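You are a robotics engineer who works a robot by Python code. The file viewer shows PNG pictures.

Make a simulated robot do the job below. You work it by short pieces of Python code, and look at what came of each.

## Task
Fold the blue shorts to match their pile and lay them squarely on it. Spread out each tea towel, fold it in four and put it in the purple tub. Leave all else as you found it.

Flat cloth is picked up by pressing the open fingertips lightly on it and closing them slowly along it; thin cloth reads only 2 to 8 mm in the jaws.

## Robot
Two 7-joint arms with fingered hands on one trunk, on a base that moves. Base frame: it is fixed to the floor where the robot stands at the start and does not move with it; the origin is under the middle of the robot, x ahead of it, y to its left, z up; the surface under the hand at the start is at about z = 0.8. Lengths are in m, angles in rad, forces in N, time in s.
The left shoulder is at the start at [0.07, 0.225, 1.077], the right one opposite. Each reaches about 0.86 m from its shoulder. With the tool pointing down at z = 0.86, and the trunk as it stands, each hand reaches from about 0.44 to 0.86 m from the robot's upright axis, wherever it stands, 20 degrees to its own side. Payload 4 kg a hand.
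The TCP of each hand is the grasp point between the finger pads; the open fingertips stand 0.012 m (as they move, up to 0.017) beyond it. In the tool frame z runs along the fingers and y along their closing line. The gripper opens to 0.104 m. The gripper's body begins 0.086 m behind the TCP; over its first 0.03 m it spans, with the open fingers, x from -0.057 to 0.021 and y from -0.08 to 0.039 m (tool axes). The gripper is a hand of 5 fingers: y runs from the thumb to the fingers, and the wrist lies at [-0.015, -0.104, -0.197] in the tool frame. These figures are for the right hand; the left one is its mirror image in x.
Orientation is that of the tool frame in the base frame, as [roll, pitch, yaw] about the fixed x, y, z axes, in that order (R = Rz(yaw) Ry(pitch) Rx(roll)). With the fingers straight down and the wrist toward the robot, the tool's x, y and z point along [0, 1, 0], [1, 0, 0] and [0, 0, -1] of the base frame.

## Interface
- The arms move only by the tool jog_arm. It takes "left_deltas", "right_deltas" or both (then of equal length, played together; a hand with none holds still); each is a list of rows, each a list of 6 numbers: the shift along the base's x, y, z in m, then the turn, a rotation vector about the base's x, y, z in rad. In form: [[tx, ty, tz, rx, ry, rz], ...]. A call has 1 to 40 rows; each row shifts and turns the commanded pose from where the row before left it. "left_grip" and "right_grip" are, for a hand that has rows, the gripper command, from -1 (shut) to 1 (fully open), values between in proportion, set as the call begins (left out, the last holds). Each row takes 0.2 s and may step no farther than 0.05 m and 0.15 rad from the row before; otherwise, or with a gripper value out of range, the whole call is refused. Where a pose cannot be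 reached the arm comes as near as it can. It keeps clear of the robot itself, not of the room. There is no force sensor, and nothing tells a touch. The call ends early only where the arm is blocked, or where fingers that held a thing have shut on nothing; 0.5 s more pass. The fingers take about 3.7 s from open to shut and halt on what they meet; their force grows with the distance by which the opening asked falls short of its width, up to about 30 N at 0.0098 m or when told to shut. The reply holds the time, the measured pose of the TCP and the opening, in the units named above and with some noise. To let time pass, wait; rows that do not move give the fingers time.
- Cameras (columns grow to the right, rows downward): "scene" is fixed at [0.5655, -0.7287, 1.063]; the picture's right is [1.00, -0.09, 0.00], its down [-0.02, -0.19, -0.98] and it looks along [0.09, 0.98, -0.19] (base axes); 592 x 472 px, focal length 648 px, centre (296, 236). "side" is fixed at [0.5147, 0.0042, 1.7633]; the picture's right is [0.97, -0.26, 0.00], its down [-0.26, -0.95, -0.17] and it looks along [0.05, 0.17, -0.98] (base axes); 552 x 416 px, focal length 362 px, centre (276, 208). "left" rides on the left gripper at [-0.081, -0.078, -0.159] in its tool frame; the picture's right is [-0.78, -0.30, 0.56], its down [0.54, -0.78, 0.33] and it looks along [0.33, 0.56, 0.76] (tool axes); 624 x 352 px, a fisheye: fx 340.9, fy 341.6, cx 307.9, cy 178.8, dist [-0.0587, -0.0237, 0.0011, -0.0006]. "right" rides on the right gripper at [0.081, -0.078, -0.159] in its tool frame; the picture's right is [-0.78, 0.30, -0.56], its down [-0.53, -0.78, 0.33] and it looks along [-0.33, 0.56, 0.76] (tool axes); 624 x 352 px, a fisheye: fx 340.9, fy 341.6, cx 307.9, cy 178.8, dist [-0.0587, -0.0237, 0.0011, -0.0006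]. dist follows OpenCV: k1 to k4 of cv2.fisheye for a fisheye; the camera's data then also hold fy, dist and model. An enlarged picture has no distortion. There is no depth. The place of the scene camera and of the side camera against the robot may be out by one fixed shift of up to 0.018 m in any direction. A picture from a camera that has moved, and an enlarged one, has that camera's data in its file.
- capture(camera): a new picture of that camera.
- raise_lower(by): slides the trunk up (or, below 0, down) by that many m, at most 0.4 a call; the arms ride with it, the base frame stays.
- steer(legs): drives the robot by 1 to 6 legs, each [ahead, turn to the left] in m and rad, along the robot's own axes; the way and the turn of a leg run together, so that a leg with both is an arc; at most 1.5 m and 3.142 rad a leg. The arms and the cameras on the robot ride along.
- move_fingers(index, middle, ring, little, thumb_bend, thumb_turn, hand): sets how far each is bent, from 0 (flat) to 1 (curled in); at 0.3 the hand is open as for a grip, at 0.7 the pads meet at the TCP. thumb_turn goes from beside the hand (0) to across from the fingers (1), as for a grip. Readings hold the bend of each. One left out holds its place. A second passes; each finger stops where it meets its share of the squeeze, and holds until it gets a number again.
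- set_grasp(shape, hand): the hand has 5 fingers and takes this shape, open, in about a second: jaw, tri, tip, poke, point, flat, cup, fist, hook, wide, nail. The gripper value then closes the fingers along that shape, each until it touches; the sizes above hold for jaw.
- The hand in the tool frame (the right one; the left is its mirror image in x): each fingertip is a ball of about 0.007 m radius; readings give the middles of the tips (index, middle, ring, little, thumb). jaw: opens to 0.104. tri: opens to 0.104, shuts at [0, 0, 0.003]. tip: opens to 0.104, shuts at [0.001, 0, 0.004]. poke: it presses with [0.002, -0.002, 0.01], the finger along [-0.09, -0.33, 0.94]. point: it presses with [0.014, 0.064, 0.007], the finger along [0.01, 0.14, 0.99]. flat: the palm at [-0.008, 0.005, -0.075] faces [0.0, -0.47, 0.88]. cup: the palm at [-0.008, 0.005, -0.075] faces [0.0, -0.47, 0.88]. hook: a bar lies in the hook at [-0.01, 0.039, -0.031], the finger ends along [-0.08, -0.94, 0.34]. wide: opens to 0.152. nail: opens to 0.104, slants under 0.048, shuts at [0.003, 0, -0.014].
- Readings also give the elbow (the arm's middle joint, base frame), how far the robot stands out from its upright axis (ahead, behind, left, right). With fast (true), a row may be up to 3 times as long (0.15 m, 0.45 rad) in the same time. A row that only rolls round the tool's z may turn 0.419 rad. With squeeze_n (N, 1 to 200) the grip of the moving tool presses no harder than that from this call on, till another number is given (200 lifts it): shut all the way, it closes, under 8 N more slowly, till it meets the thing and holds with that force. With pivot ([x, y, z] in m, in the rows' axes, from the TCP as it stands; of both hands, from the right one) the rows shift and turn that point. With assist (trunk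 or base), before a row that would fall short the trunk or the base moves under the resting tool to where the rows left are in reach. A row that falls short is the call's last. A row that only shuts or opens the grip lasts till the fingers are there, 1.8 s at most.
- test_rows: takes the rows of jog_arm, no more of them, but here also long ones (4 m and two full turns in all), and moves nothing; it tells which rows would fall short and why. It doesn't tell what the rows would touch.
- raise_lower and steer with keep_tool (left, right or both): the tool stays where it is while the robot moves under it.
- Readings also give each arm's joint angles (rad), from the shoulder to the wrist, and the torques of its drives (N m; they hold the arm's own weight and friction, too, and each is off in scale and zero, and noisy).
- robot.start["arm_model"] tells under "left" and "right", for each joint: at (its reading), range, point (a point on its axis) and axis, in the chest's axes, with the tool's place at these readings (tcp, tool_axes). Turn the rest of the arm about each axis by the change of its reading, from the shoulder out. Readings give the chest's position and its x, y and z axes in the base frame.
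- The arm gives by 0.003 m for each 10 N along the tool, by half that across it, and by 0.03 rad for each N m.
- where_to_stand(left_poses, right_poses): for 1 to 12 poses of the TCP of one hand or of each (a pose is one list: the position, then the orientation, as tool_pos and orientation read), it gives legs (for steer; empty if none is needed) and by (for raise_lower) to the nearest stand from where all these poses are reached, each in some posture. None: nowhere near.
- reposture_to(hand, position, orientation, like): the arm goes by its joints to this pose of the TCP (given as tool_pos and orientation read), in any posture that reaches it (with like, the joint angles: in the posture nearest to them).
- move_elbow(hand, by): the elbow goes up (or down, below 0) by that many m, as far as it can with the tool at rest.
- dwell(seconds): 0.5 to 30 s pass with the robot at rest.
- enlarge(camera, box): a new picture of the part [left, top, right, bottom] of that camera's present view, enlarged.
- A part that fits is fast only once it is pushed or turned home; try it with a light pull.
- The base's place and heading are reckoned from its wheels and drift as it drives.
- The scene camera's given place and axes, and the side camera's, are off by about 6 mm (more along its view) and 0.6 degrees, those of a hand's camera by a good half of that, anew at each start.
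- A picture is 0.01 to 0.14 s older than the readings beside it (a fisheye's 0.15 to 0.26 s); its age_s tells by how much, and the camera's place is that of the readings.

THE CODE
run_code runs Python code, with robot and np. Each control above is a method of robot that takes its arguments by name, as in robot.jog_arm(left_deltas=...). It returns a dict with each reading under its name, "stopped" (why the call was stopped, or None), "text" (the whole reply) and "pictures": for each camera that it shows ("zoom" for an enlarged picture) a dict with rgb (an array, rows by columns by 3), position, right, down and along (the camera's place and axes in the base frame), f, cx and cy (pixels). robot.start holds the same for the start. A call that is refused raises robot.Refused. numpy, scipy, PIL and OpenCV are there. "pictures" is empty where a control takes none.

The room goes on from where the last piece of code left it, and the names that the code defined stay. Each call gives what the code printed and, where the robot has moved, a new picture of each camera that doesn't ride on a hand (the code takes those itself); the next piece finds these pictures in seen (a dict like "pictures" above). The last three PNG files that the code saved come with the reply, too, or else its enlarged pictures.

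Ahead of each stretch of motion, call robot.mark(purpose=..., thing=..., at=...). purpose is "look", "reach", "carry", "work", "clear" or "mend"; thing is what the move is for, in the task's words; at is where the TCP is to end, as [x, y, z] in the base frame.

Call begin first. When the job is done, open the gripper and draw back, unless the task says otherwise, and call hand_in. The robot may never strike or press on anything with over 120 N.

Request:
begin()

```text
The code runs in /workdir/runs/start0.
time: 0.0
left_tool_pos: [0.439, 0.2874, 0.9535]
left_orientation: [3.142, 0.0, 1.571]
left_gripper_width: 0.1036
left_shape: jaw
left_bend: [0.3, 0.3, 0.3, 0.3, 0.3, 0.97]
left_fingertips: [[-0.0055, 0.0581, 0.0033], [0.0109, 0.0591, 0.0034], [0.0283, 0.0603, -0.0002], [0.043, 0.0569, -0.0191], [-0.0006, -0.059, 0.0022]]
left_joint angles: [0.663, 0.845, -0.106, 2.346, 0.965, -2.005, 0.684]
left_joint torques: [11.04, 6.33, 4.15, 0.71, -0.31, 0.64, 0.03]
left_elbow: [0.221, 0.471, 0.916]
right_tool_pos: [0.5468, -0.1208, 0.9351]
right_orientation: [3.141, 0.0, 1.571]
right_gripper_width: 0.1036
right_shape: jaw
right_bend: [0.3, 0.3, 0.3, 0.3, 0.3, 0.97]
right_fingertips: [[0.0053, 0.0577, 0.0029], [-0.011, 0.0584, 0.003], [-0.0285, 0.0592, 0.0006], [-0.0423, 0.057, -0.019], [-0.0002, -0.0589, 0.0009]]
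right_joint angles: [1.353, 0.646, -1.127, 1.974, 0.908, -1.686, 1.133]
right_joint torques: [16.1, -0.26, 6.68, 0.84, -0.69, 0.29, -0.14]
right_elbow: [0.34, -0.409, 1.026]
trunk travel left (down, up): [-0.572, 0.368]
robot x, y, heading: [-0.0035, 0.0012, -0.0]
stands out: [0.62, 0.27, 0.55, 0.48]
chest position: [0.0002, 0.0001, 1.0769]
chest axes: [[1.0, 0.0, -0.0002], [0.0, 1.0, -0.0001], [0.0002, 0.0001, 1.0]]
at 0 s; pictures: scene, side
```

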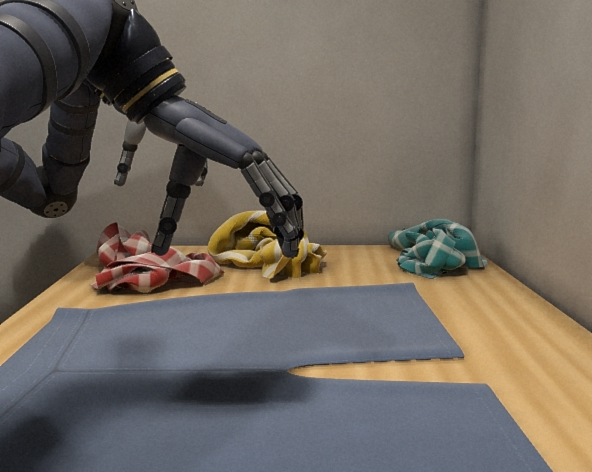

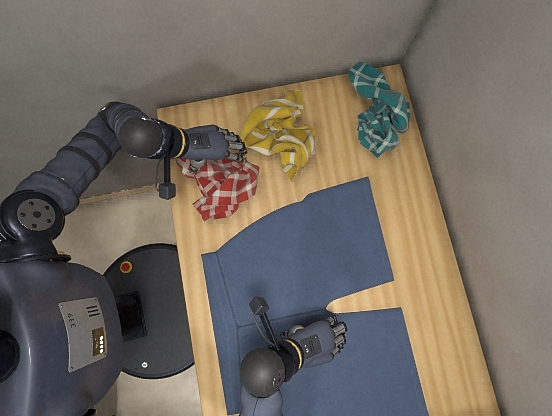

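```python
import numpy as np, cv2
from PIL import Image
print(robot.start.keys())
print(robot.start['arm_model'])
for c in ['left','right']:
    r=robot.capture(camera=c)
    p=r['pictures'][c]
    print({k:v for k,v in p.items() if k!='rgb'})
    Image.fromarray(p['rgb']).resize((1248,704),Image.LANCZOS).save(f'{c}.png')
for c in ['scene','side']:
    p=robot.start['pictures'][c]
    print({k:v for k,v in p.items() if k!='rgb'})
```

```text
dict_keys(['stopped', 'text', 'time', 'left_tool_pos', 'left_orientation', 'left_gripper_width', 'left_shape', 'left_bend', 'left_fingertips', 'left_joint angles', 'left_joint torques', 'left_elbow', 'right_tool_pos', 'right_orientation', 'right_gripper_width', 'right_shape', 'right_bend', 'right_fingertips', 'right_joint angles', 'right_joint torques', 'right_elbow', 'trunk travel left (down, up)', 'robot x, y, heading', 'stands out', 'chest position', 'chest axes', 'pictures', 'arm_model'])
{'left': {'at': [0.6634, 0.84544, -0.10594, 2.3466, 0.96482, -2.00521, 0.68434], 'range': [[-1.15192, 2.96706], [-0.40143, 2.56563], [-2.56563, 2.56563], [0.03491, 2.51327], [-2.86234, 2.86234], [-2.00713, 2.00713], [-3.00197, 3.00197]], 'point': [[0.0698, 0.1549, 0.0001], [0.0698, 0.2249, 0.0001], [0.1103, 0.299, -0.0516], [0.2213, 0.4705, -0.1614], [0.2694, 0.4232, -0.0859], [0.3343, 0.3022, 0.0741], [0.3674, 0.3022, 0.0302]], 'axis': [[0.0, -1.0, -0.0001], [0.7878, 0.0, 0.616], [-0.4087, -0.7483, 0.5226], [0.3749, -0.6597, -0.6513], [-0.3079, 0.5741, -0.7587], [-0.5051, -0.7744, -0.381], [-0.6018, -0.0004, 0.7986]], 'slides': [False, False, False, False, False, False, False], 'tcp': [0.4387, 0.2873, -0.1232], 'tool_axes': [[0.0003, 1.0, 0.0007], [1.0, -0.0003, 0.0], [0.0, 0.0007, -1.0]]}, 'right': {'at': [1.35315, 0.6463, -1.12661, 1.97379,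 0.90809, -1.68512, 1.13237], 'range': [[-1.15192, 2.96706], [-0.40143, 2.56563], [-2.56563, 2.56563], [0.03491, 2.51327], [-2.86234, 2.86234], [-2.00713, 2.00713], [-3.00197, 3.00197]], 'point': [[0.0698, -0.1551, 0.0001], [0.0698, -0.2251, 0.0001], [0.147, -0.2847, -0.017], [0.3395, -0.4094, -0.0508], [0.3854, -0.3256, -0.0173], [0.4419, -0.136, 0.0556], [0.475, -0.136, 0.0117]], 'axis': [[0.0, -1.0, -0.0001], [-0.2158, 0.0001, -0.9764], [0.7795, -0.6022, -0.1723], [-0.0578, -0.3431, 0.9375], [0.268, 0.8993, 0.3457], [0.7226, -0.4249, 0.5452], [0.6024, 0.0004, -0.7982]], 'slides': [False, False, False, False, False, False, False], 'tcp': [0.5465, -0.1209, -0.1416], 'tool_axes': [[0.0001, 1.0, 0.0005], [1.0, -0.0001, 0.0008], [0.0008, 0.0005, -1.0]]}}
{'position': array([0.3596, 0.2062, 1.1116]), 'right': array([-0.2961, -0.7774, -0.5549]), 'down': array([-0.7773,  0.5339, -0.3331]), 'along': array([ 0.5551,  0.3327, -0.7623]), 'f': 340.9, 'cx': 307.9, 'cy': 178.8, 'fy': 341.6, 'dist': array([-0.0587, -0.0237,  0.0011, -0.0006]), 'model': 'fisheye', 'age_s': 0.222}
{'position': array([ 0.468 , -0.0401,  1.0941]), 'right': array([ 0.2965, -0.7747,  0.5585]), 'down': array([-0.7764, -0.5361, -0.3313]), 'along': array([ 0.556 , -0.3355, -0.7605]), 'f': 340.9, 'cx': 307.9, 'cy': 178.8, 'fy': 341.6, 'dist': array([-0.0587, -0.0237,  0.0011, -0.0006]), 'model': 'fisheye', 'age_s': 0.215}
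{'position': array([ 0.5655, -0.7287,  1.063 ]), 'right': array([ 0.9962, -0.0873,  0.    ]), 'down': array([-0.0167, -0.1908, -0.9815]), 'along': array([ 0.0857,  0.9777, -0.1915]), 'f': 648.4, 'cx': 296.0, 'cy': 236.0, 'age_s': 0.089}
{'position': array([0.5147, 0.0042, 1.7633]), 'right': array([ 0.9654, -0.2609,  0.    ]), 'down': array([-0.257 , -0.9507, -0.1734]), 'along': array([ 0.0452,  0.1674, -0.9848]), 'f': 362.4, 'cx': 276.0, 'cy': 208.0, 'age_s': 0.058}
at 0 s; pictures: left.png, right.png
```

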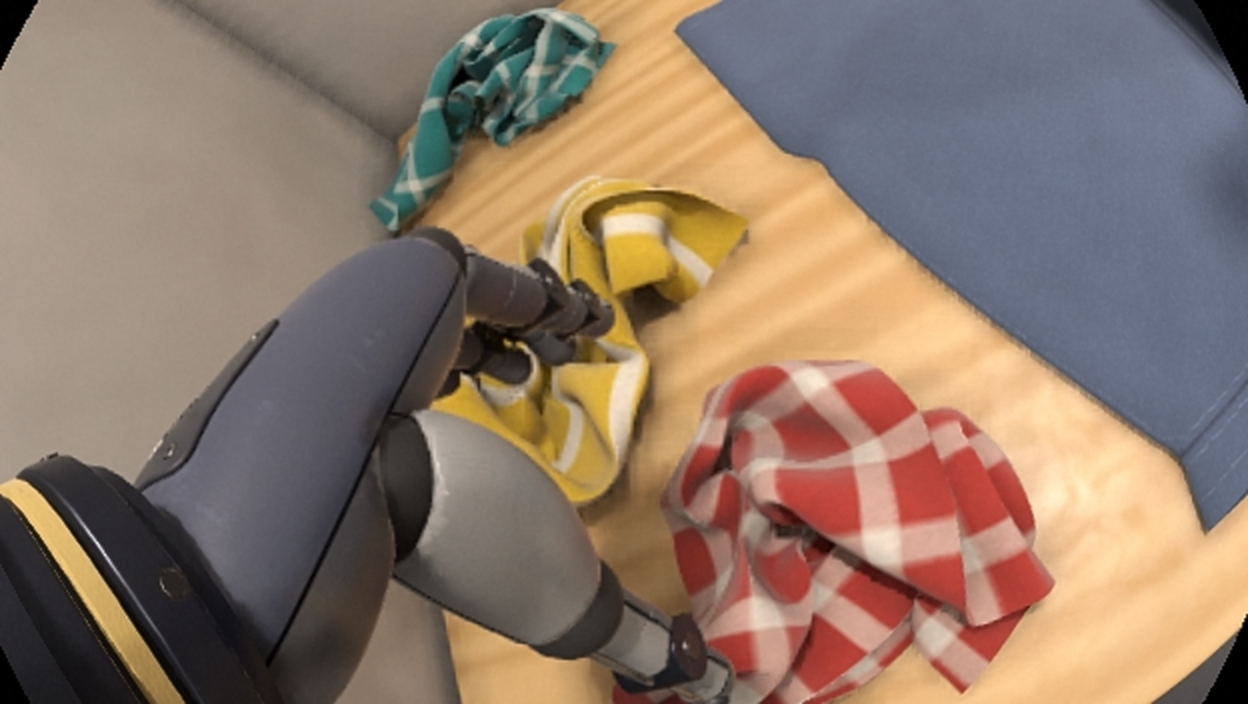

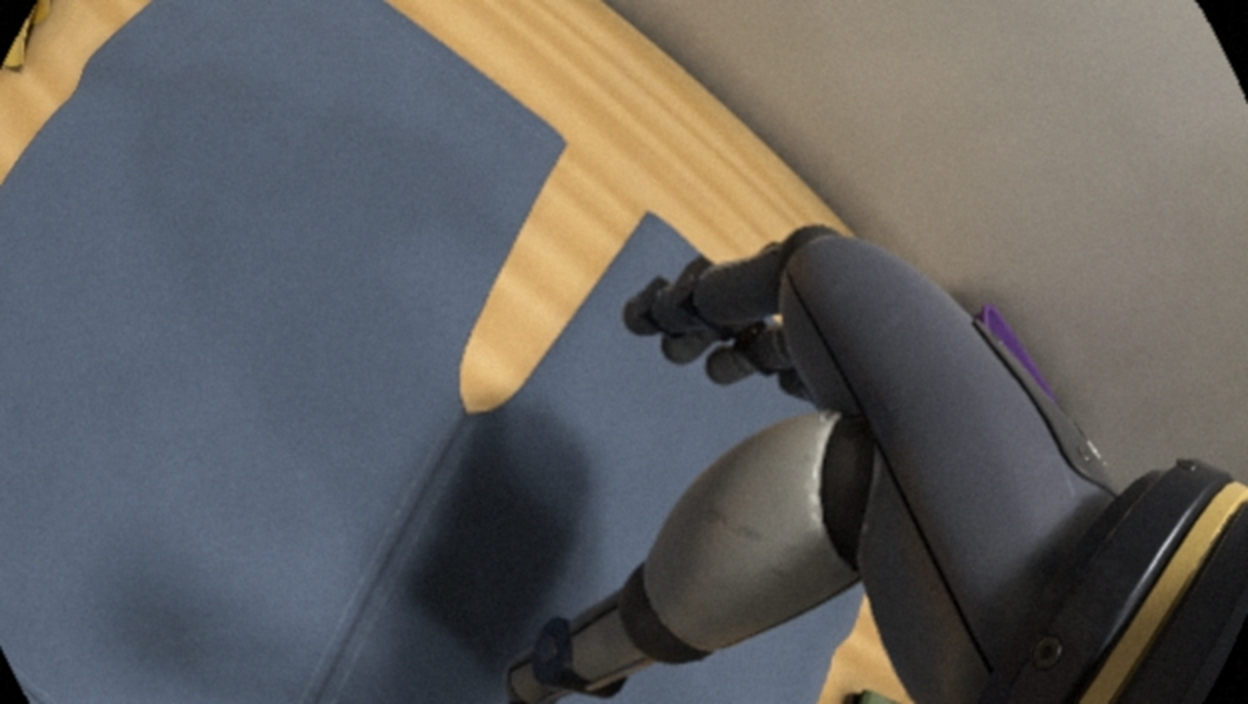

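```python
from scipy.spatial.transform import Rotation as Rot
from PIL import ImageDraw
def proj(p,P):
    P=np.asarray(P,float); d=P-np.asarray(p['position'])
    x=d@np.asarray(p['right']); y=d@np.asarray(p['down']); z=d@np.asarray(p['along'])
    if p.get('model')=='fisheye':
        r=np.hypot(x,y); th=np.arctan2(r,z); k=p['dist']
        thd=th*(1+k[0]*th**2+k[1]*th**4+k[2]*th**6+k[3]*th**8)
        s=thd/np.maximum(r,1e-9)
        u=p['f']*x*s+p['cx']; v=p['fy']*y*s+p['cy']
        bad=th>1.25
    else:
        u=p['f']*x/z+p['cx']; v=p['f']*y/z+p['cy']; bad=z<=0
    u=np.where(bad,-1e4,u); v=np.where(bad,-1e4,v)
    return np.stack([u,v],-1)
def ray(p,u,v):
    if p.get('model')=='fisheye':
        a=(u-p['cx'])/p['f']; b=(v-p['cy'])/p['fy']; thd=np.hypot(a,b); k=p['dist']; th=thd
        for _ in range(30):
            th=thd/(1+k[0]*th**2+k[1]*th**4+k[2]*th**6+k[3]*th**8)
        s=np.sin(th)/max(thd,1e-9); d=np.array([a*s,b*s,np.cos(th)])
    else:
        d=np.array([(u-p['cx'])/p['f'],(v-p['cy'])/p['f'],1.0])
    w=d[0]*np.asarray(p['right'])+d[1]*np.asarray(p['down'])+d[2]*np.asarray(p['along'])
    return w/np.linalg.norm(w)
def bp(p,u,v,z=0.8):
    w=ray(p,u,v); o=np.asarray(p['position']); return o+w*(z-o[2])/w[2]
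def tri(obs):
    A=np.zeros((3,3)); b=np.zeros(3)
    for p,u,v in obs:
        w=ray(p,u,v); M=np.eye(3)-np.outer(w,w); A+=M; b+=M@np.asarray(p['position'])
    X=np.linalg.solve(A,b)
    res=[np.linalg.norm(np.cross(X-np.asarray(p['position']),ray(p,u,v))) for p,u,v in obs]
    return X,np.round(res,4)
def ortho(p,xr=(0.2,1.1),yr=(-0.7,0.6),z=0.8,s=1000,grid=0.05,name=None,lab=0.1):
    # picture: up = +x, left = +y
    W=int((yr[1]-yr[0])*s); H=int((xr[1]-xr[0])*s)
    ys=yr[1]-(np.arange(W)+.5)/s; xs=xr[1]-(np.arange(H)+.5)/s
    Y,X=np.meshgrid(ys,xs); P=np.stack([X,Y,np.full_like(X,z)],-1)
    uv=proj(p,P).astype(np.float32)
    im=cv2.remap(p['rgb'],uv[...,0]-0.5,uv[...,1]-0.5,cv2.INTER_CUBIC)
    I=Image.fromarray(im)
    if grid:
        d=ImageDraw.Draw(I,'RGBA')
        for x in np.arange(np.ceil(xr[0]/grid-1e-6)*grid,xr[1]+1e-6,grid):
            big=abs(x/lab-round(x/lab))<1e-3
            v=(xr[1]-x)*s; d.line([(0,v),(W,v)],fill=(255,255,255,90 if big else 40))
            if big: d.text((2,v-11),f'{x:.2f}',fill=(255,255,0,255))
        for y in np.arange(np.ceil(yr[0]/grid-1e-6)*grid,yr[1]+1e-6,grid):
            big=abs(y/lab-round(y/lab))<1e-3
            u=(yr[1]-y)*s; d.line([(u,0),(u,H)],fill=(255,255,255,90 if big else 40))
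            if big: d.text((u+2,2),f'{y:.2f}',fill=(255,255,0,255))
    if name: I.save(name)
    return I
def cap(c):
    return robot.capture(camera=c)['pictures'][c]
def zoom(c,box):
    return robot.enlarge(camera=c,box=list(box))['pictures']['zoom']
def save(p,name,k=2):
    im=Image.fromarray(p['rgb']); im.resize((int(im.width*k),int(im.height*k)),Image.LANCZOS).save(name)
S0=robot.start['pictures']['side']; C0=robot.start['pictures']['scene']
R0=cap('right'); L0=cap('left')
ortho(S0,name='o_side.png'); ortho(R0,yr=(-1.0,0.3),name='o_right.png'); ortho(C0,name='o_scene.png')
```

```text
at 0 s; pictures: o_side.png, o_right.png, o_scene.png
```

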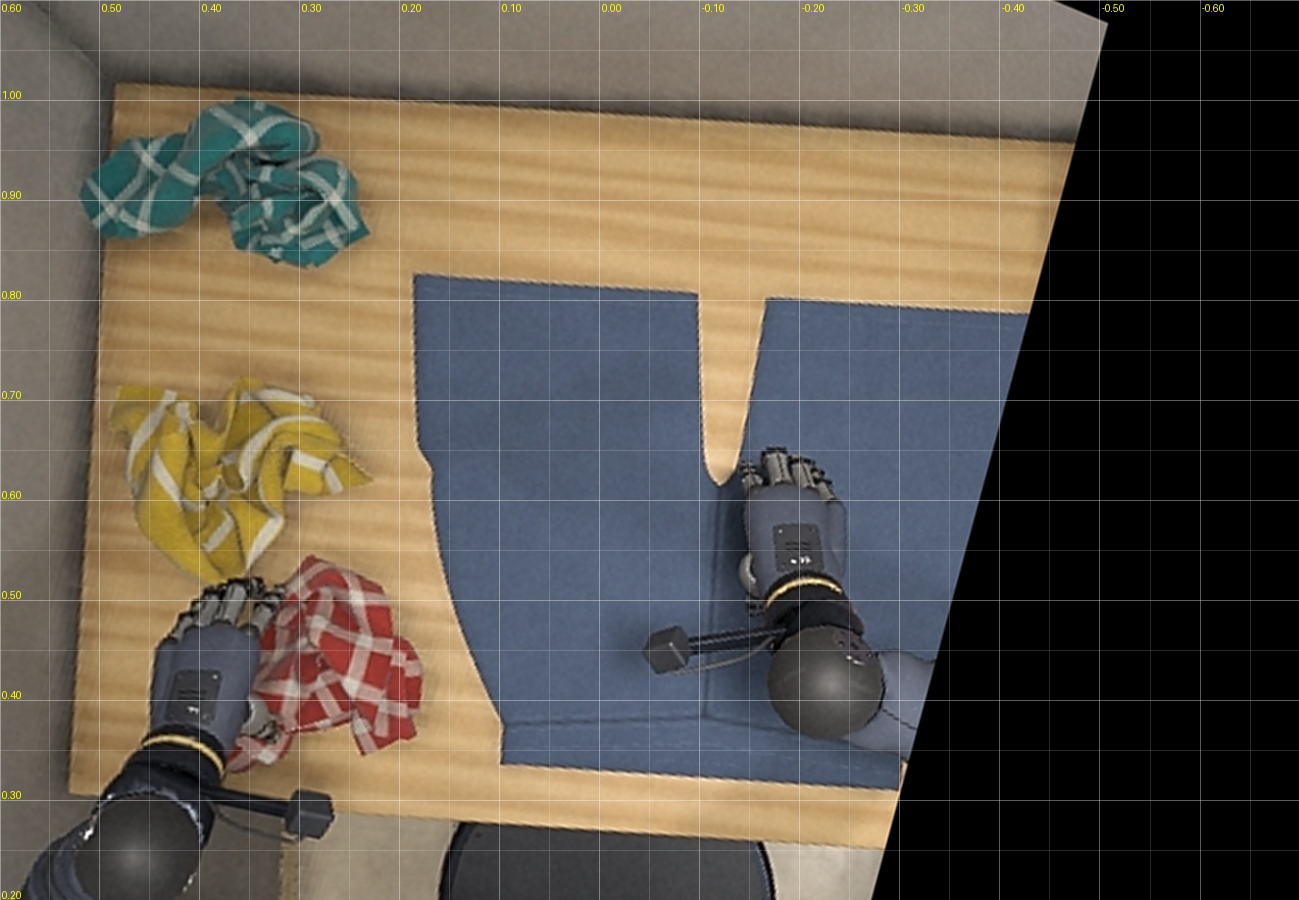

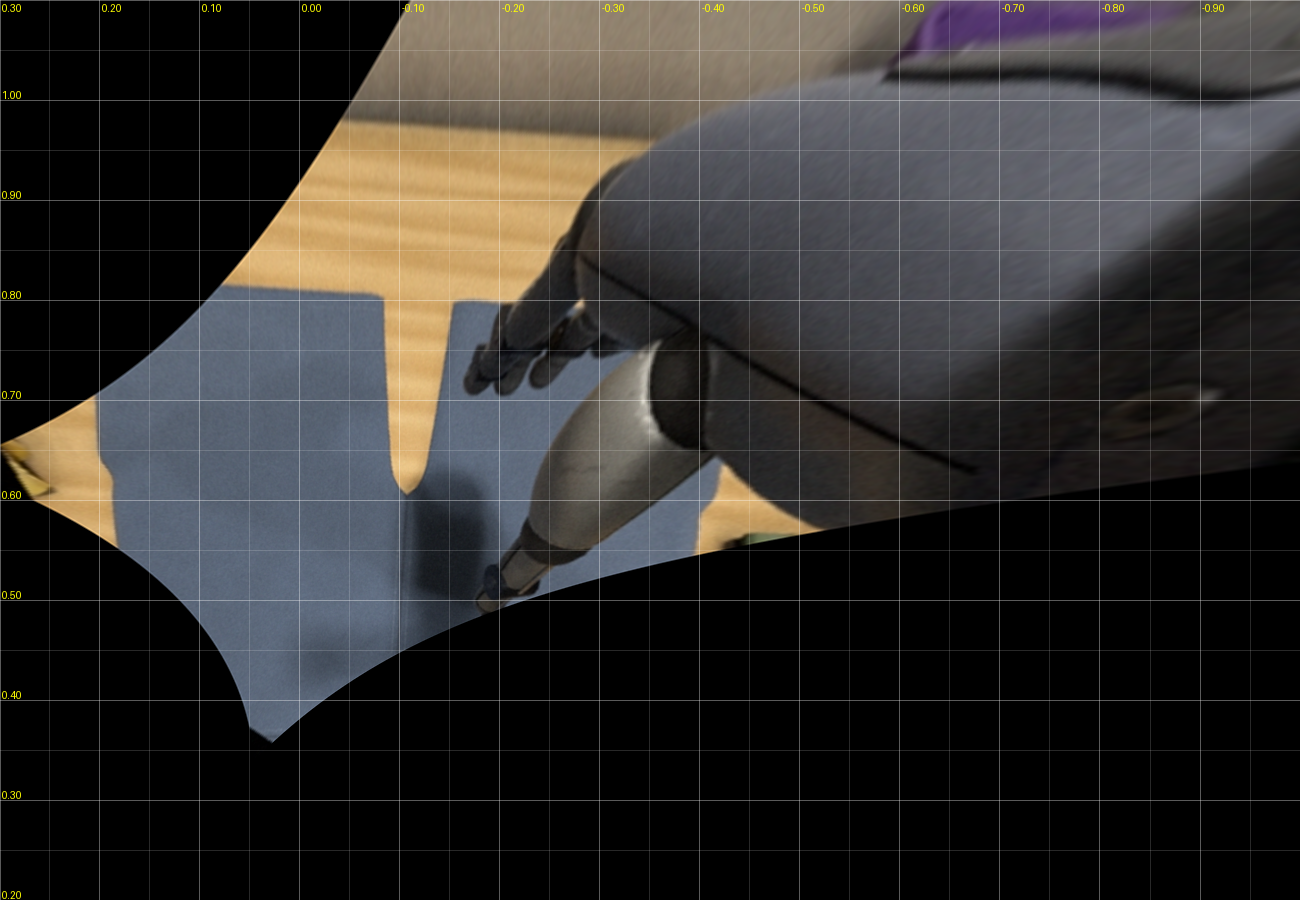

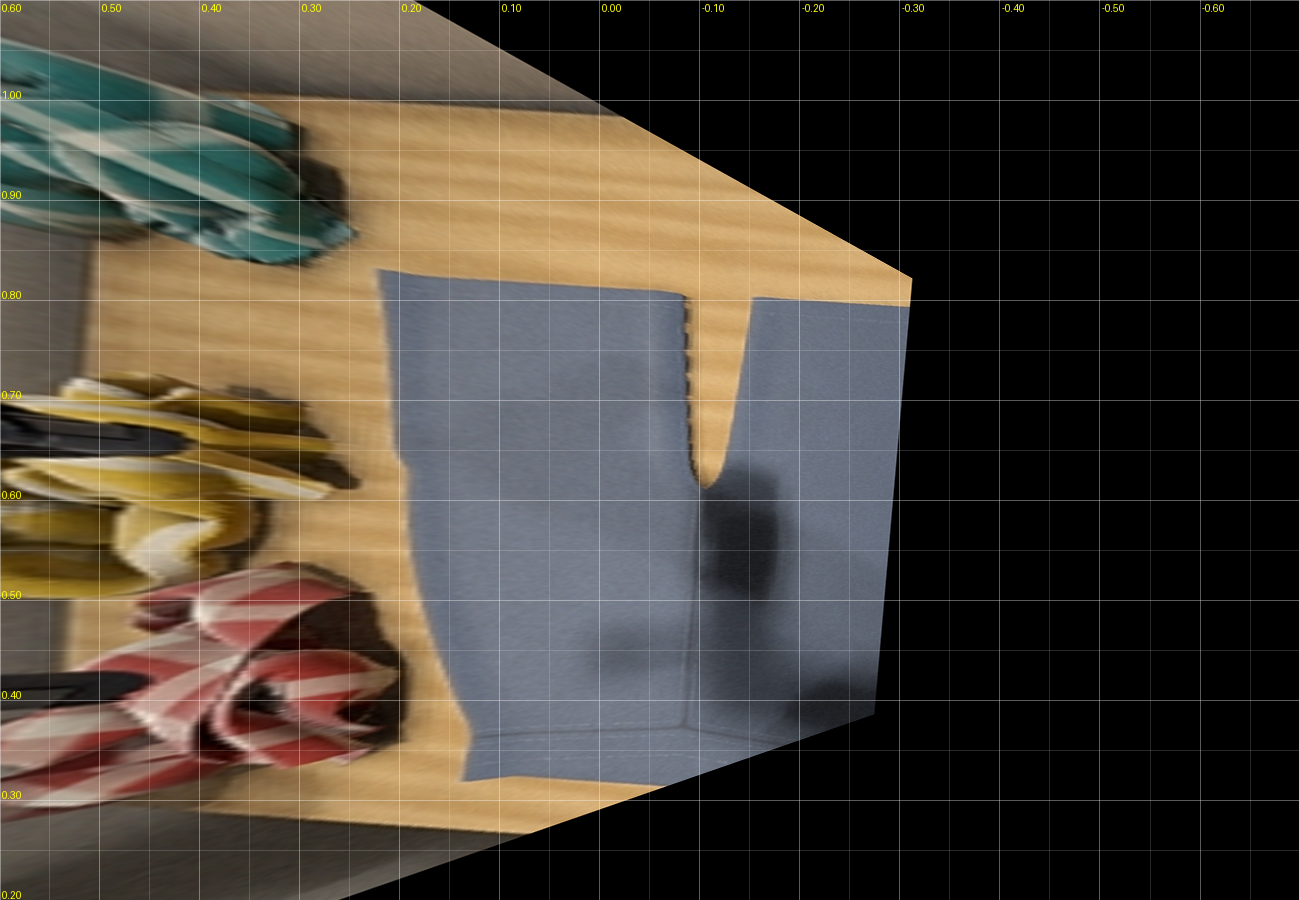

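```python
def Rm(o): return Rot.from_euler('xyz',o).as_matrix()
R_DOWN=np.array([[0,1,0],[1,0,0],[0,0,-1.]])
def Rz(a): return Rot.from_euler('z',a,degrees=True).as_matrix()
def Rtool(yaw=0,pitch=0,roll=0):
    # yaw about base z (0: fingers' side ahead); pitch>0 tips the fingers outward (away from the wrist side); roll about the closing line
    return Rz(yaw)@Rot.from_euler('y',-pitch,degrees=True).as_matrix()@Rot.from_euler('x',roll,degrees=True).as_matrix()@R_DOWN
st=robot.start
CAMT={}
for h,p in (('left',L0),('right',R0)):
    R=Rm(st[h+'_orientation']); t=np.array(st[h+'_tool_pos'])
    CAMT[h]=dict(position=R.T@(p['position']-t),right=R.T@p['right'],down=R.T@p['down'],along=R.T@p['along'])
def vcam(h,pos,R):
    c=dict(R0); 
    for k in ('right','down','along'): c[k]=R@CAMT[h][k]
    c['position']=np.asarray(pos)+R@CAMT[h]['position']; return c
mask=Image.new('L',(624,352),255); d=ImageDraw.Draw(mask)
d.polygon([(310,150),(345,128),(400,112),(440,120),(500,165),(560,240),(595,228),(624,240),(624,352),(455,352),(430,290),(350,332),(310,352),(250,352),(255,325),(320,280),(340,235),(400,205),(350,190)],fill=0)
MASK={'right':np.array(mask),'left':np.array(mask)[:,::-1].copy()}
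def cover(h,pos,R,**k):
    c=vcam(h,pos,R); c['rgb']=np.repeat((MASK[h]*0.5+40).astype(np.uint8)[...,None],3,2); return ortho(c,**k)
cands=[((0.42,-0.55,1.15),Rtool(-45)),((0.40,-0.42,1.15),Rtool(-70)),((0.36,-0.68,1.15),Rtool(-20,-10)),((0.42,-0.50,1.15),Rtool(-60,-10))]
ims=[cover('right',p,R,xr=(0.1,1.1),yr=(-1.2,0.1),s=500) for p,R in cands]
W,H=ims[0].size; big=Image.new('RGB',(2*W,2*H))
for i,im in enumerate(ims): big.paste(im,((i%2)*W,(i//2)*H))
big.save('cov.png')
for p,R in cands:
    R1=Rm(st['right_orientation']); dv=np.r_[np.array(p)-st['right_tool_pos'],Rot.from_matrix(R@R1.T).as_rotvec()]
    print(robot.test_rows(right_deltas=[dv.tolist()])['text'])
```

```text
every row is in reach
right fingertips at the last pose, as now bent (base frame): [[0.465, -0.587, 1.147], [0.454, -0.6, 1.146], [0.442, -0.612, 1.15], [0.43, -0.621, 1.169], [0.378, -0.508, 1.148]]
every row is in reach
right fingertips at the last pose, as now bent (base frame): [[0.425, -0.473, 1.147], [0.41, -0.479, 1.146], [0.394, -0.485, 1.15], [0.379, -0.488, 1.169], [0.38, -0.365, 1.148]]
every row is in reach
right fingertips at the last pose, as now bent (base frame): [[0.415, -0.694, 1.137], [0.41, -0.71, 1.136], [0.405, -0.726, 1.14], [0.401, -0.741, 1.159], [0.305, -0.66, 1.158]]
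every row is in reach
right fingertips at the last pose, as now bent (base frame): [[0.453, -0.546, 1.137], [0.439, -0.555, 1.136], [0.425, -0.564, 1.14], [0.412, -0.573, 1.159], [0.391, -0.449, 1.158]]
at 0 s; pictures: scene, side, cov.png
```

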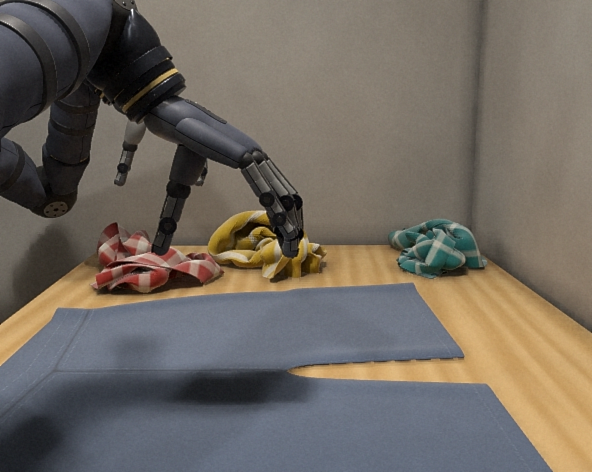

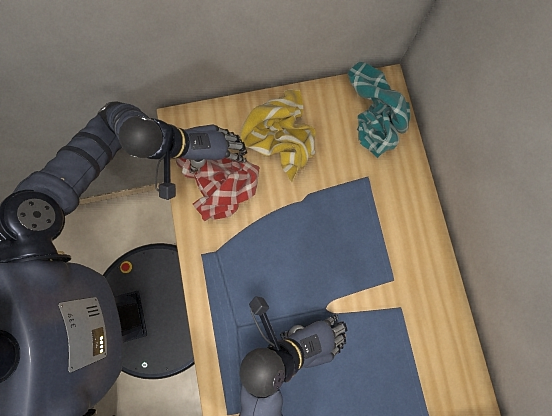

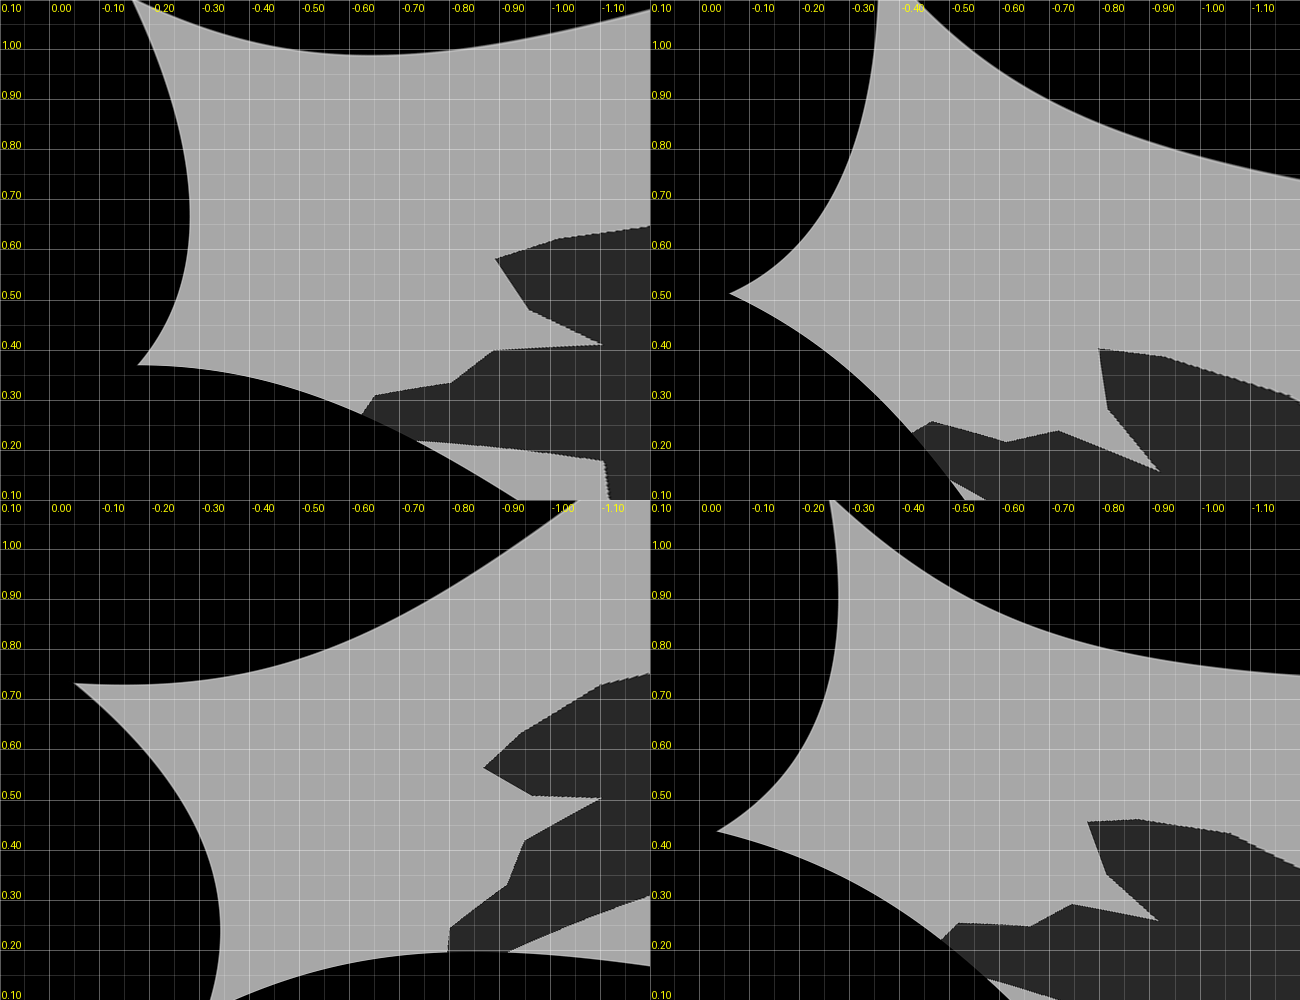

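```python
from scipy.spatial.transform import Slerp
from scipy.interpolate import PchipInterpolator, CubicSpline
LAST=dict(robot.start)
CMD={h:(np.array(LAST[h+'_tool_pos']),Rtool(0)) for h in ('left','right')}
def meas(h): return np.array(LAST[h+'_tool_pos']),Rm(LAST[h+'_orientation'])
def resync(h=None):
    for k in ([h] if h else ['left','right']): CMD[k]=meas(k)
def upd(r):
    LAST.update({k:v for k,v in r.items() if k!='pictures'}); return r
def show(r=None,hs=('left','right')):
    r=r or LAST
    print('t',r.get('time'),'stopped:',r.get('stopped'),'base',r.get('robot x, y, heading'),'chest z',r['chest position'][2])
    for h in hs:
        p,R=meas(h); e=np.degrees(Rot.from_matrix(R@CMD[h][1].T).magnitude())
        print(' ',h,np.round(p,4),'err',np.round((p-CMD[h][0])*1000,1),f'{e:.1f}deg','w',r[h+'_gripper_width'],'q',r[h+'_joint angles'],'elb',r[h+'_elbow'])
def dense(start,wps,n=400):
    # smooth curve through waypoints; parameter = waypoint index
    P=np.array([start[0]]+[np.asarray(w[0],float) for w in wps]); Rs=[start[1]]
    for w in wps: Rs.append(w[1] if w[1] is not None else Rs[-1])
    return P,Rs
def plan(paths,v=0.04,w=0.12,ease=True,nmin=1,smooth=True):
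    # paths: {hand:[(pos,R),...]} with the same number of waypoints -> {hand:[(pos,R) for each row]}
    D={h:dense(CMD[h],wp) for h,wp in paths.items()}
    m=len(next(iter(D.values()))[0]); seg=np.full(m-1,1e-3)
    for P,Rs in D.values():
        for i in range(m-1):
            seg[i]=max(seg[i],np.linalg.norm(P[i+1]-P[i])/v,Rot.from_matrix(Rs[i+1]@Rs[i].T).magnitude()/w)
    T=np.r_[0,np.cumsum(seg)]; tt=np.linspace(0,T[-1],600); F={}
    cost=np.full(len(tt)-1,1e-9)
    for h,(P,Rs) in D.items():
        fp=PchipInterpolator(T,P) if (smooth and m>2) else (lambda t,P=P: np.stack([np.interp(t,T,P[:,k]) for k in range(3)],-1))
        fr=Slerp(T,Rot.from_matrix(np.array(Rs))); F[h]=(fp,fr)
        rr=fr(tt)
        cost=np.maximum(cost,np.maximum(np.linalg.norm(np.diff(fp(tt),axis=0),axis=1)/v,(rr[1:]*rr[:-1].inv()).magnitude()/w))
    S=np.r_[0,np.cumsum(cost)]
    n=max(nmin,int(np.ceil(S[-1]+(1.0 if ease and S[-1]>1.5 else 0))))
    wt=np.ones(n)
    if ease and n>=3: wt[0]=0.55; wt[-1]=0.45
    s=np.cumsum(wt)/wt.sum()*S[-1]; ts=np.clip(np.interp(s,S,tt),0,T[-1]); ts[-1]=T[-1]
    return {h:[(F[h][0](t),F[h][1](t).as_matrix()) for t in ts] for h in D}
def torows(h,poses,start=None):
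    p0,R0_=start or CMD[h]; rows=[]
    for p,R in poses:
        rows.append([float(x) for x in np.r_[np.asarray(p)-p0,Rot.from_matrix(R@R0_.T).as_rotvec()]]); p0,R0_=np.asarray(p),R
    return rows
def play(pl,grip=None,**kw):
    grip=grip or {}; n=len(next(iter(pl.values()))); r=None
    for a in range(0,n,40):
        args=dict(kw)
        for h in pl:
            args[h+'_deltas']=torows(h,pl[h][a:a+40])
            if h in grip and a==0: args[h+'_grip']=float(grip[h])
        r=upd(robot.jog_arm(**args))
        for h in pl: CMD[h]=(np.asarray(pl[h][a:a+40][-1][0],float),pl[h][a:a+40][-1][1])
        if r['stopped']:
            print('STOPPED',r['stopped']); print(r['text'][:600]); show(r)
            for h in pl: resync(h)
            break
    return r
def go(left=None,right=None,lg=None,rg=None,v=0.04,w=0.12,ease=True,nmin=1,smooth=True,**kw):
    paths={h:x for h,x in (('left',left),('right',right)) if x is not None}
    g={h:x for h,x in (('left',lg),('right',rg)) if x is not None}
    return play(plan(paths,v,w,ease,nmin,smooth),g,**kw)
def test(left=None,right=None):
    args={}
    for h,wp in (('left',left),('right',right)):
        if wp is not None:
            P,Rs=dense(CMD[h],wp); args[h+'_deltas']=torows(h,list(zip(P[1:],Rs[1:])))
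    t=robot.test_rows(**args)['text']; return '\n'.join(l for l in t.split('\n') if 'fingertips at the last' not in l)
robot.mark(purpose='look',thing='pile of shorts and purple tub',at=[0.43,-0.42,1.12])
r=go(right=[((0.43,-0.42,1.12),Rtool(-58))]); show()
R1=cap('right'); save(R1,'right.png'); ortho(R1,xr=(0.1,1.1),yr=(-1.2,0.1),name='o_right.png')
```

```text
t 2.7 stopped: None base [-0.0035, 0.0012, -0.0] chest z 1.0769
  left [0.4393 0.2875 0.9534] err [ 0.3  0.1 -0.1] 0.0deg w 0.1036 q [0.665, 0.846, -0.106, 2.346, 0.965, -2.005, 0.684] elb [0.222, 0.471, 0.916]
  right [ 0.4295 -0.4202  1.1202] err [-0.5 -0.2  0.2] 0.3deg w 0.1036 q [2.599, 1.197, -1.977, 1.939, 1.415, -2.009, 1.492] elb [0.148, -0.526, 1.191]
at 3 s; pictures: scene, side, right.png, o_right.png
```

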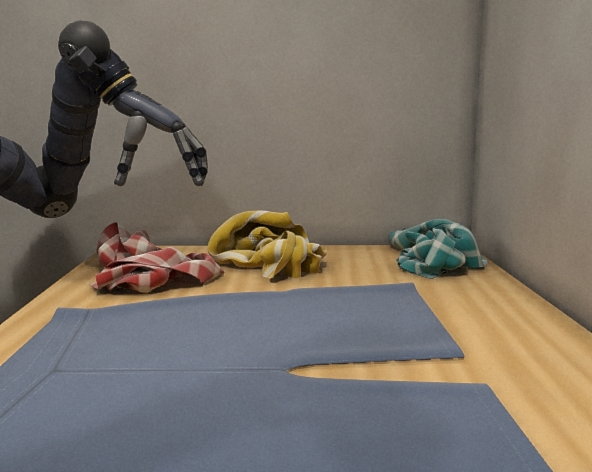

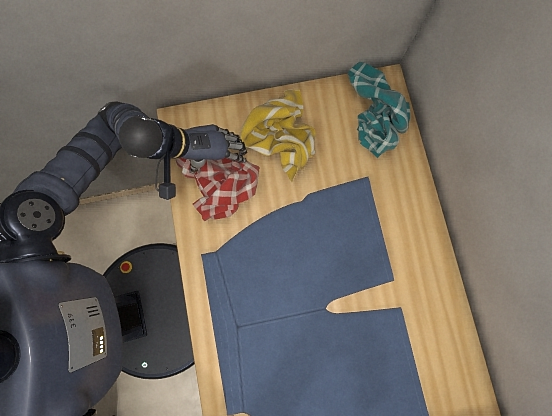

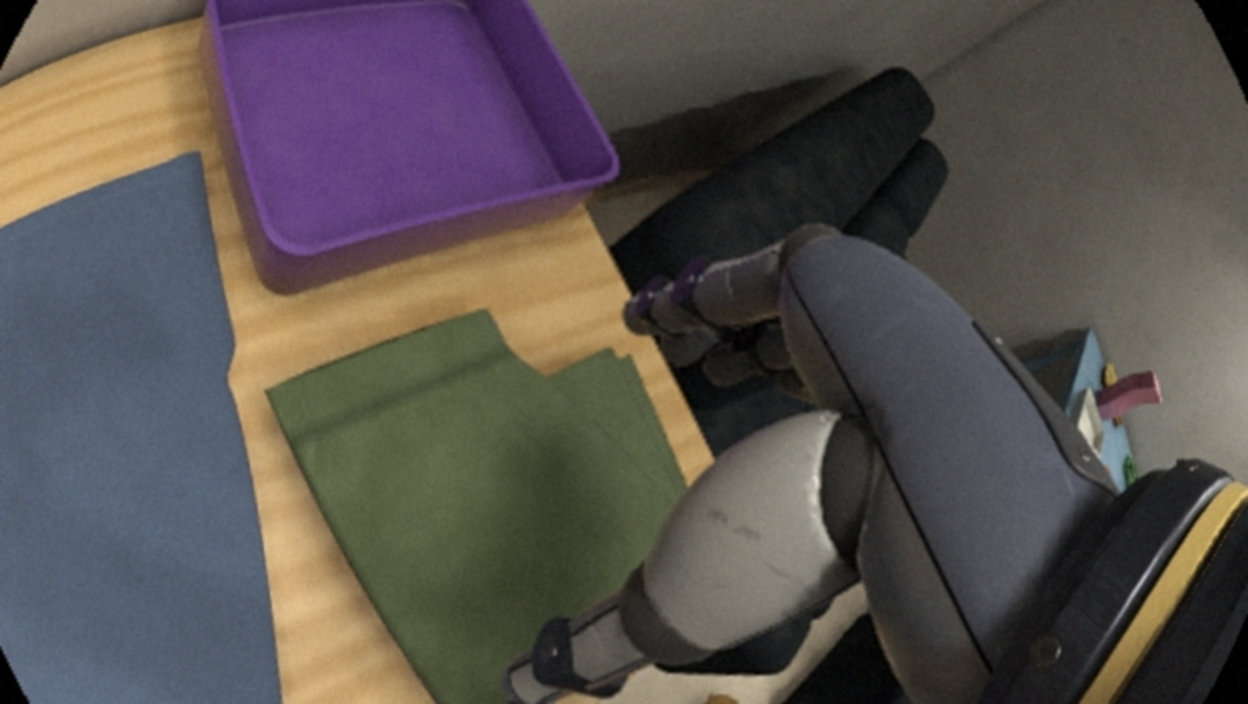

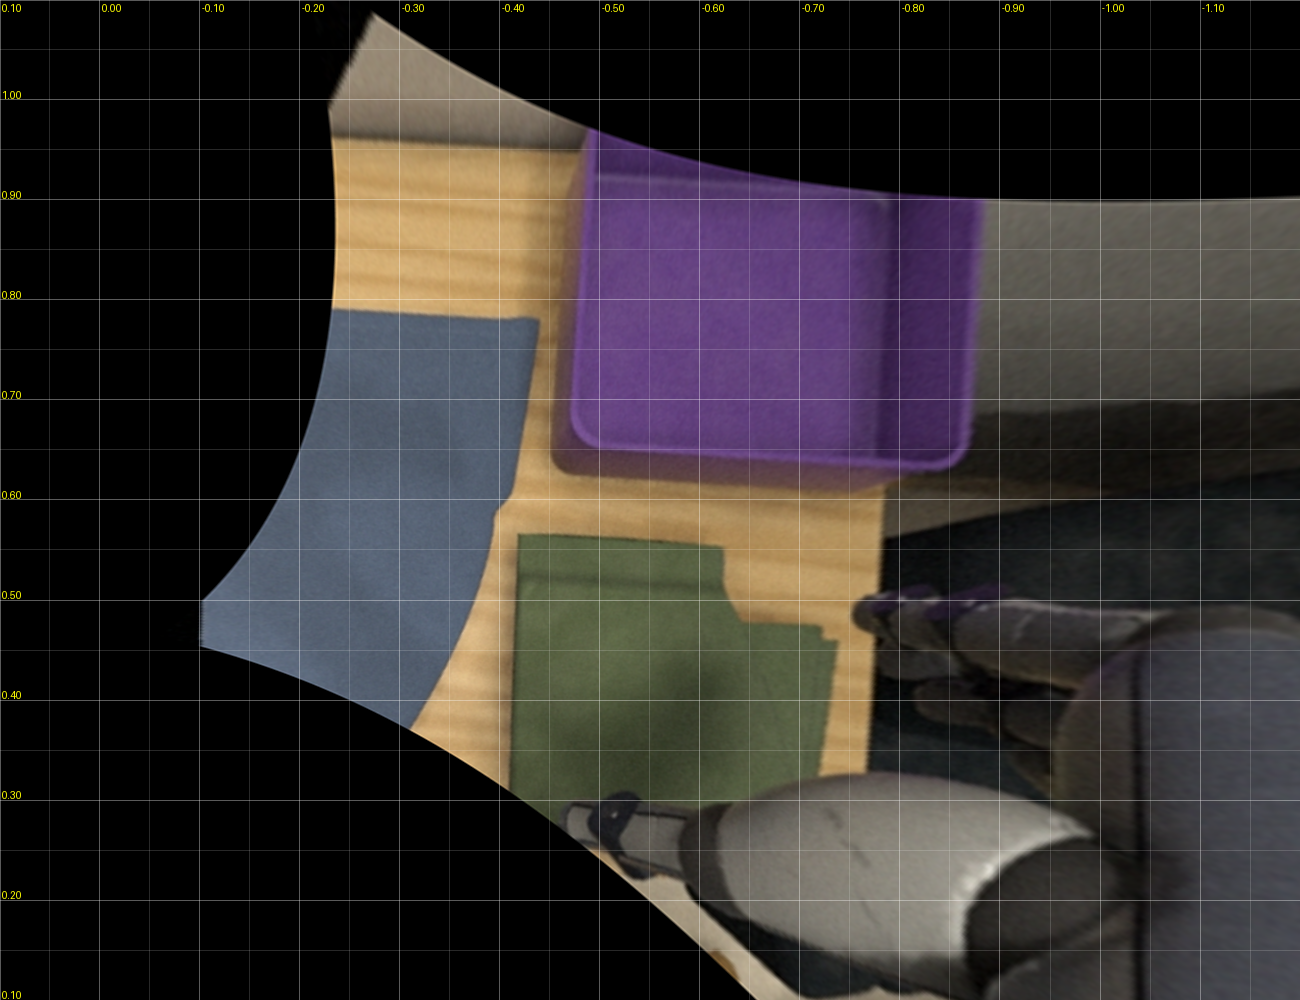

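```python
Z1=zoom('right',(110,130,370,352)); print({k:(v if k!='rgb' else v.shape) for k,v in Z1.items()})
def boost(p,g=2.0,gam=0.8):
    q=dict(p); a=p['rgb'].astype(float)/255; q['rgb']=(np.clip(a*g,0,1)**gam*255).astype(np.uint8); return q
save(boost(Z1,1.8),'z1.png',1.5)
Z2=zoom('right',(220,140,350,260)); save(boost(Z2,1.8),'z2.png',1.5)
Z3=zoom('right',(120,160,250,290)); save(boost(Z3,1.8),'z3.png',1.5)
```

```text
{'position': array([ 0.4573, -0.3113,  1.279 ]), 'right': array([-0.4975, -0.6623,  0.5602]), 'down': array([-0.8674,  0.373 , -0.3294]), 'along': array([ 0.0092, -0.6499, -0.76  ]), 'f': 624.9, 'cx': 494.3, 'cy': 148.3, 'age_s': 0.237, 'rgb': (624, 624, 3)}
at 3 s; pictures: z1.png, z2.png, z3.png
```

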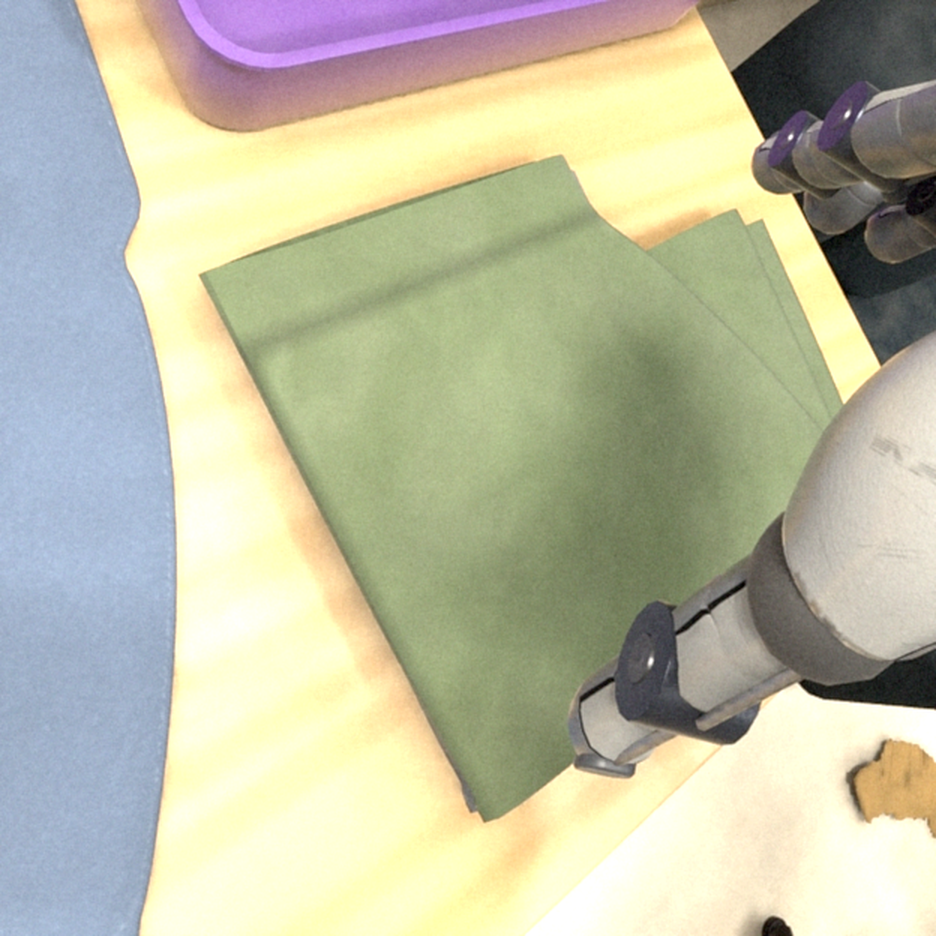

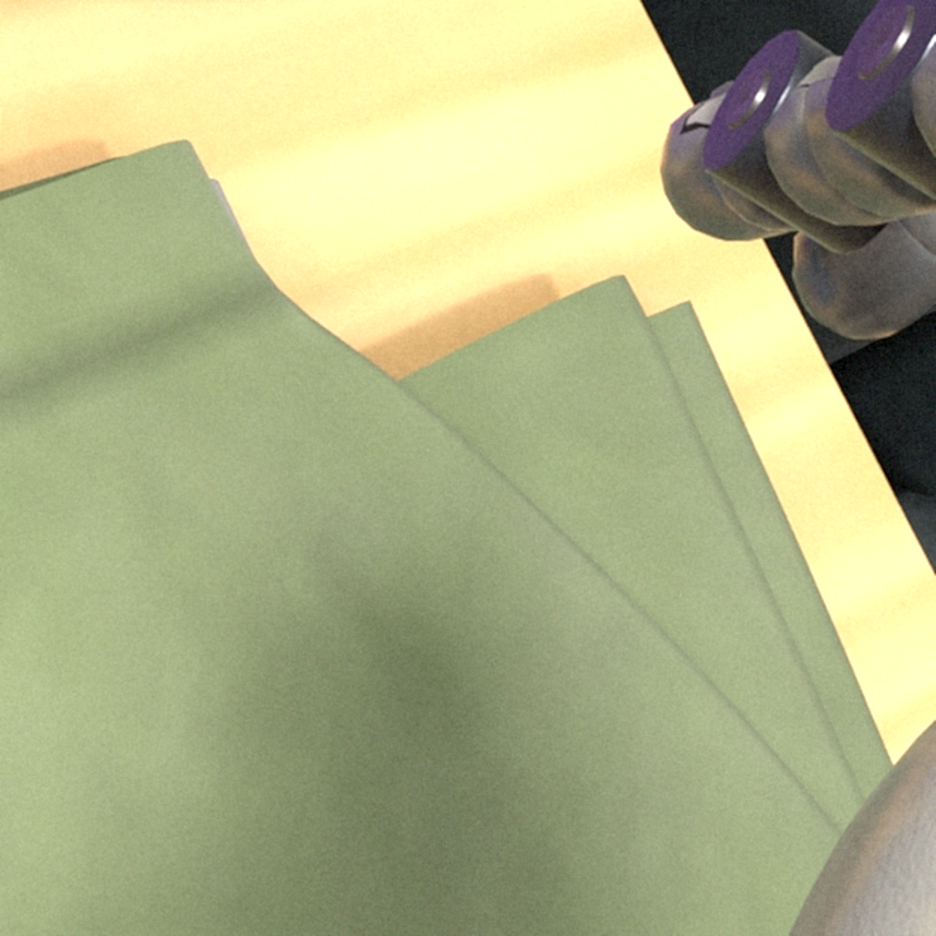

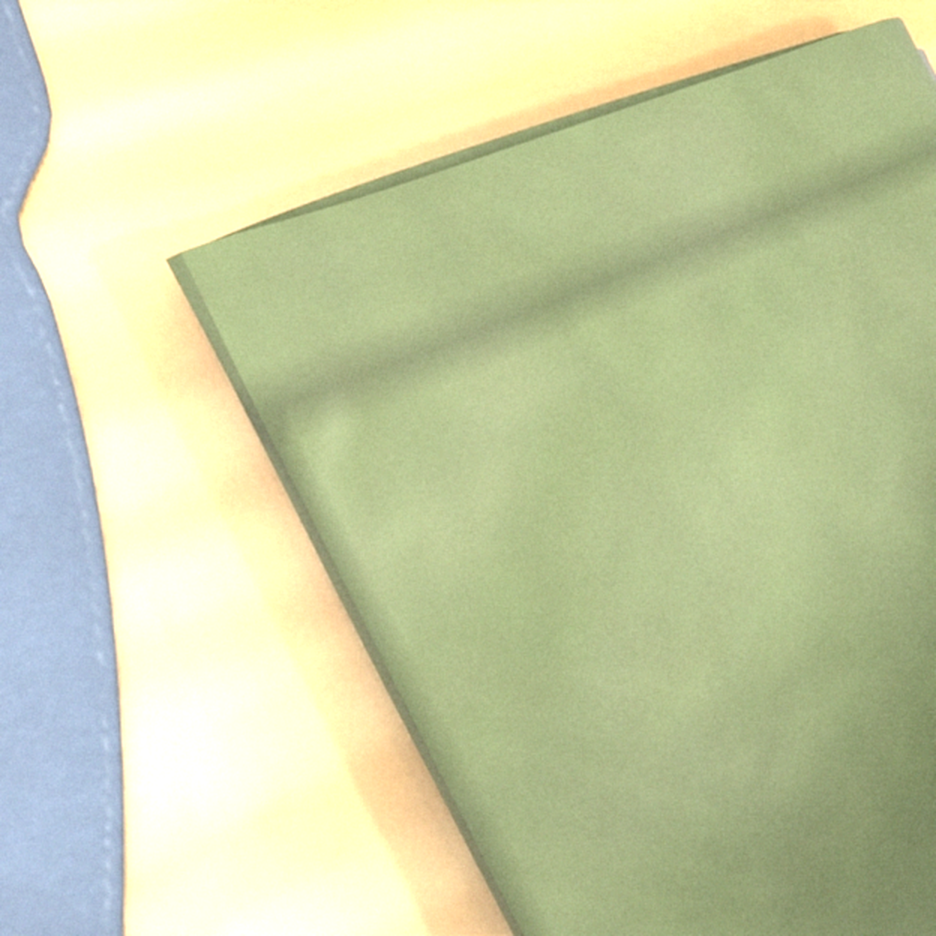

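```python
Image.fromarray(R0['rgb'][300:352,390:470]).resize((960,624),Image.BICUBIC).save('z1.png')
Z4=zoom('right',(60,60,420,352))
save(boost(Z4,1.5),'z2.png',1.5)
ortho(boost(Z1,1.5),xr=(0.2,0.65),yr=(-0.8,-0.3),z=0.83,s=2000,name='z3.png')
```

```text
at 3 s; pictures: z1.png, z2.png, z3.png
```

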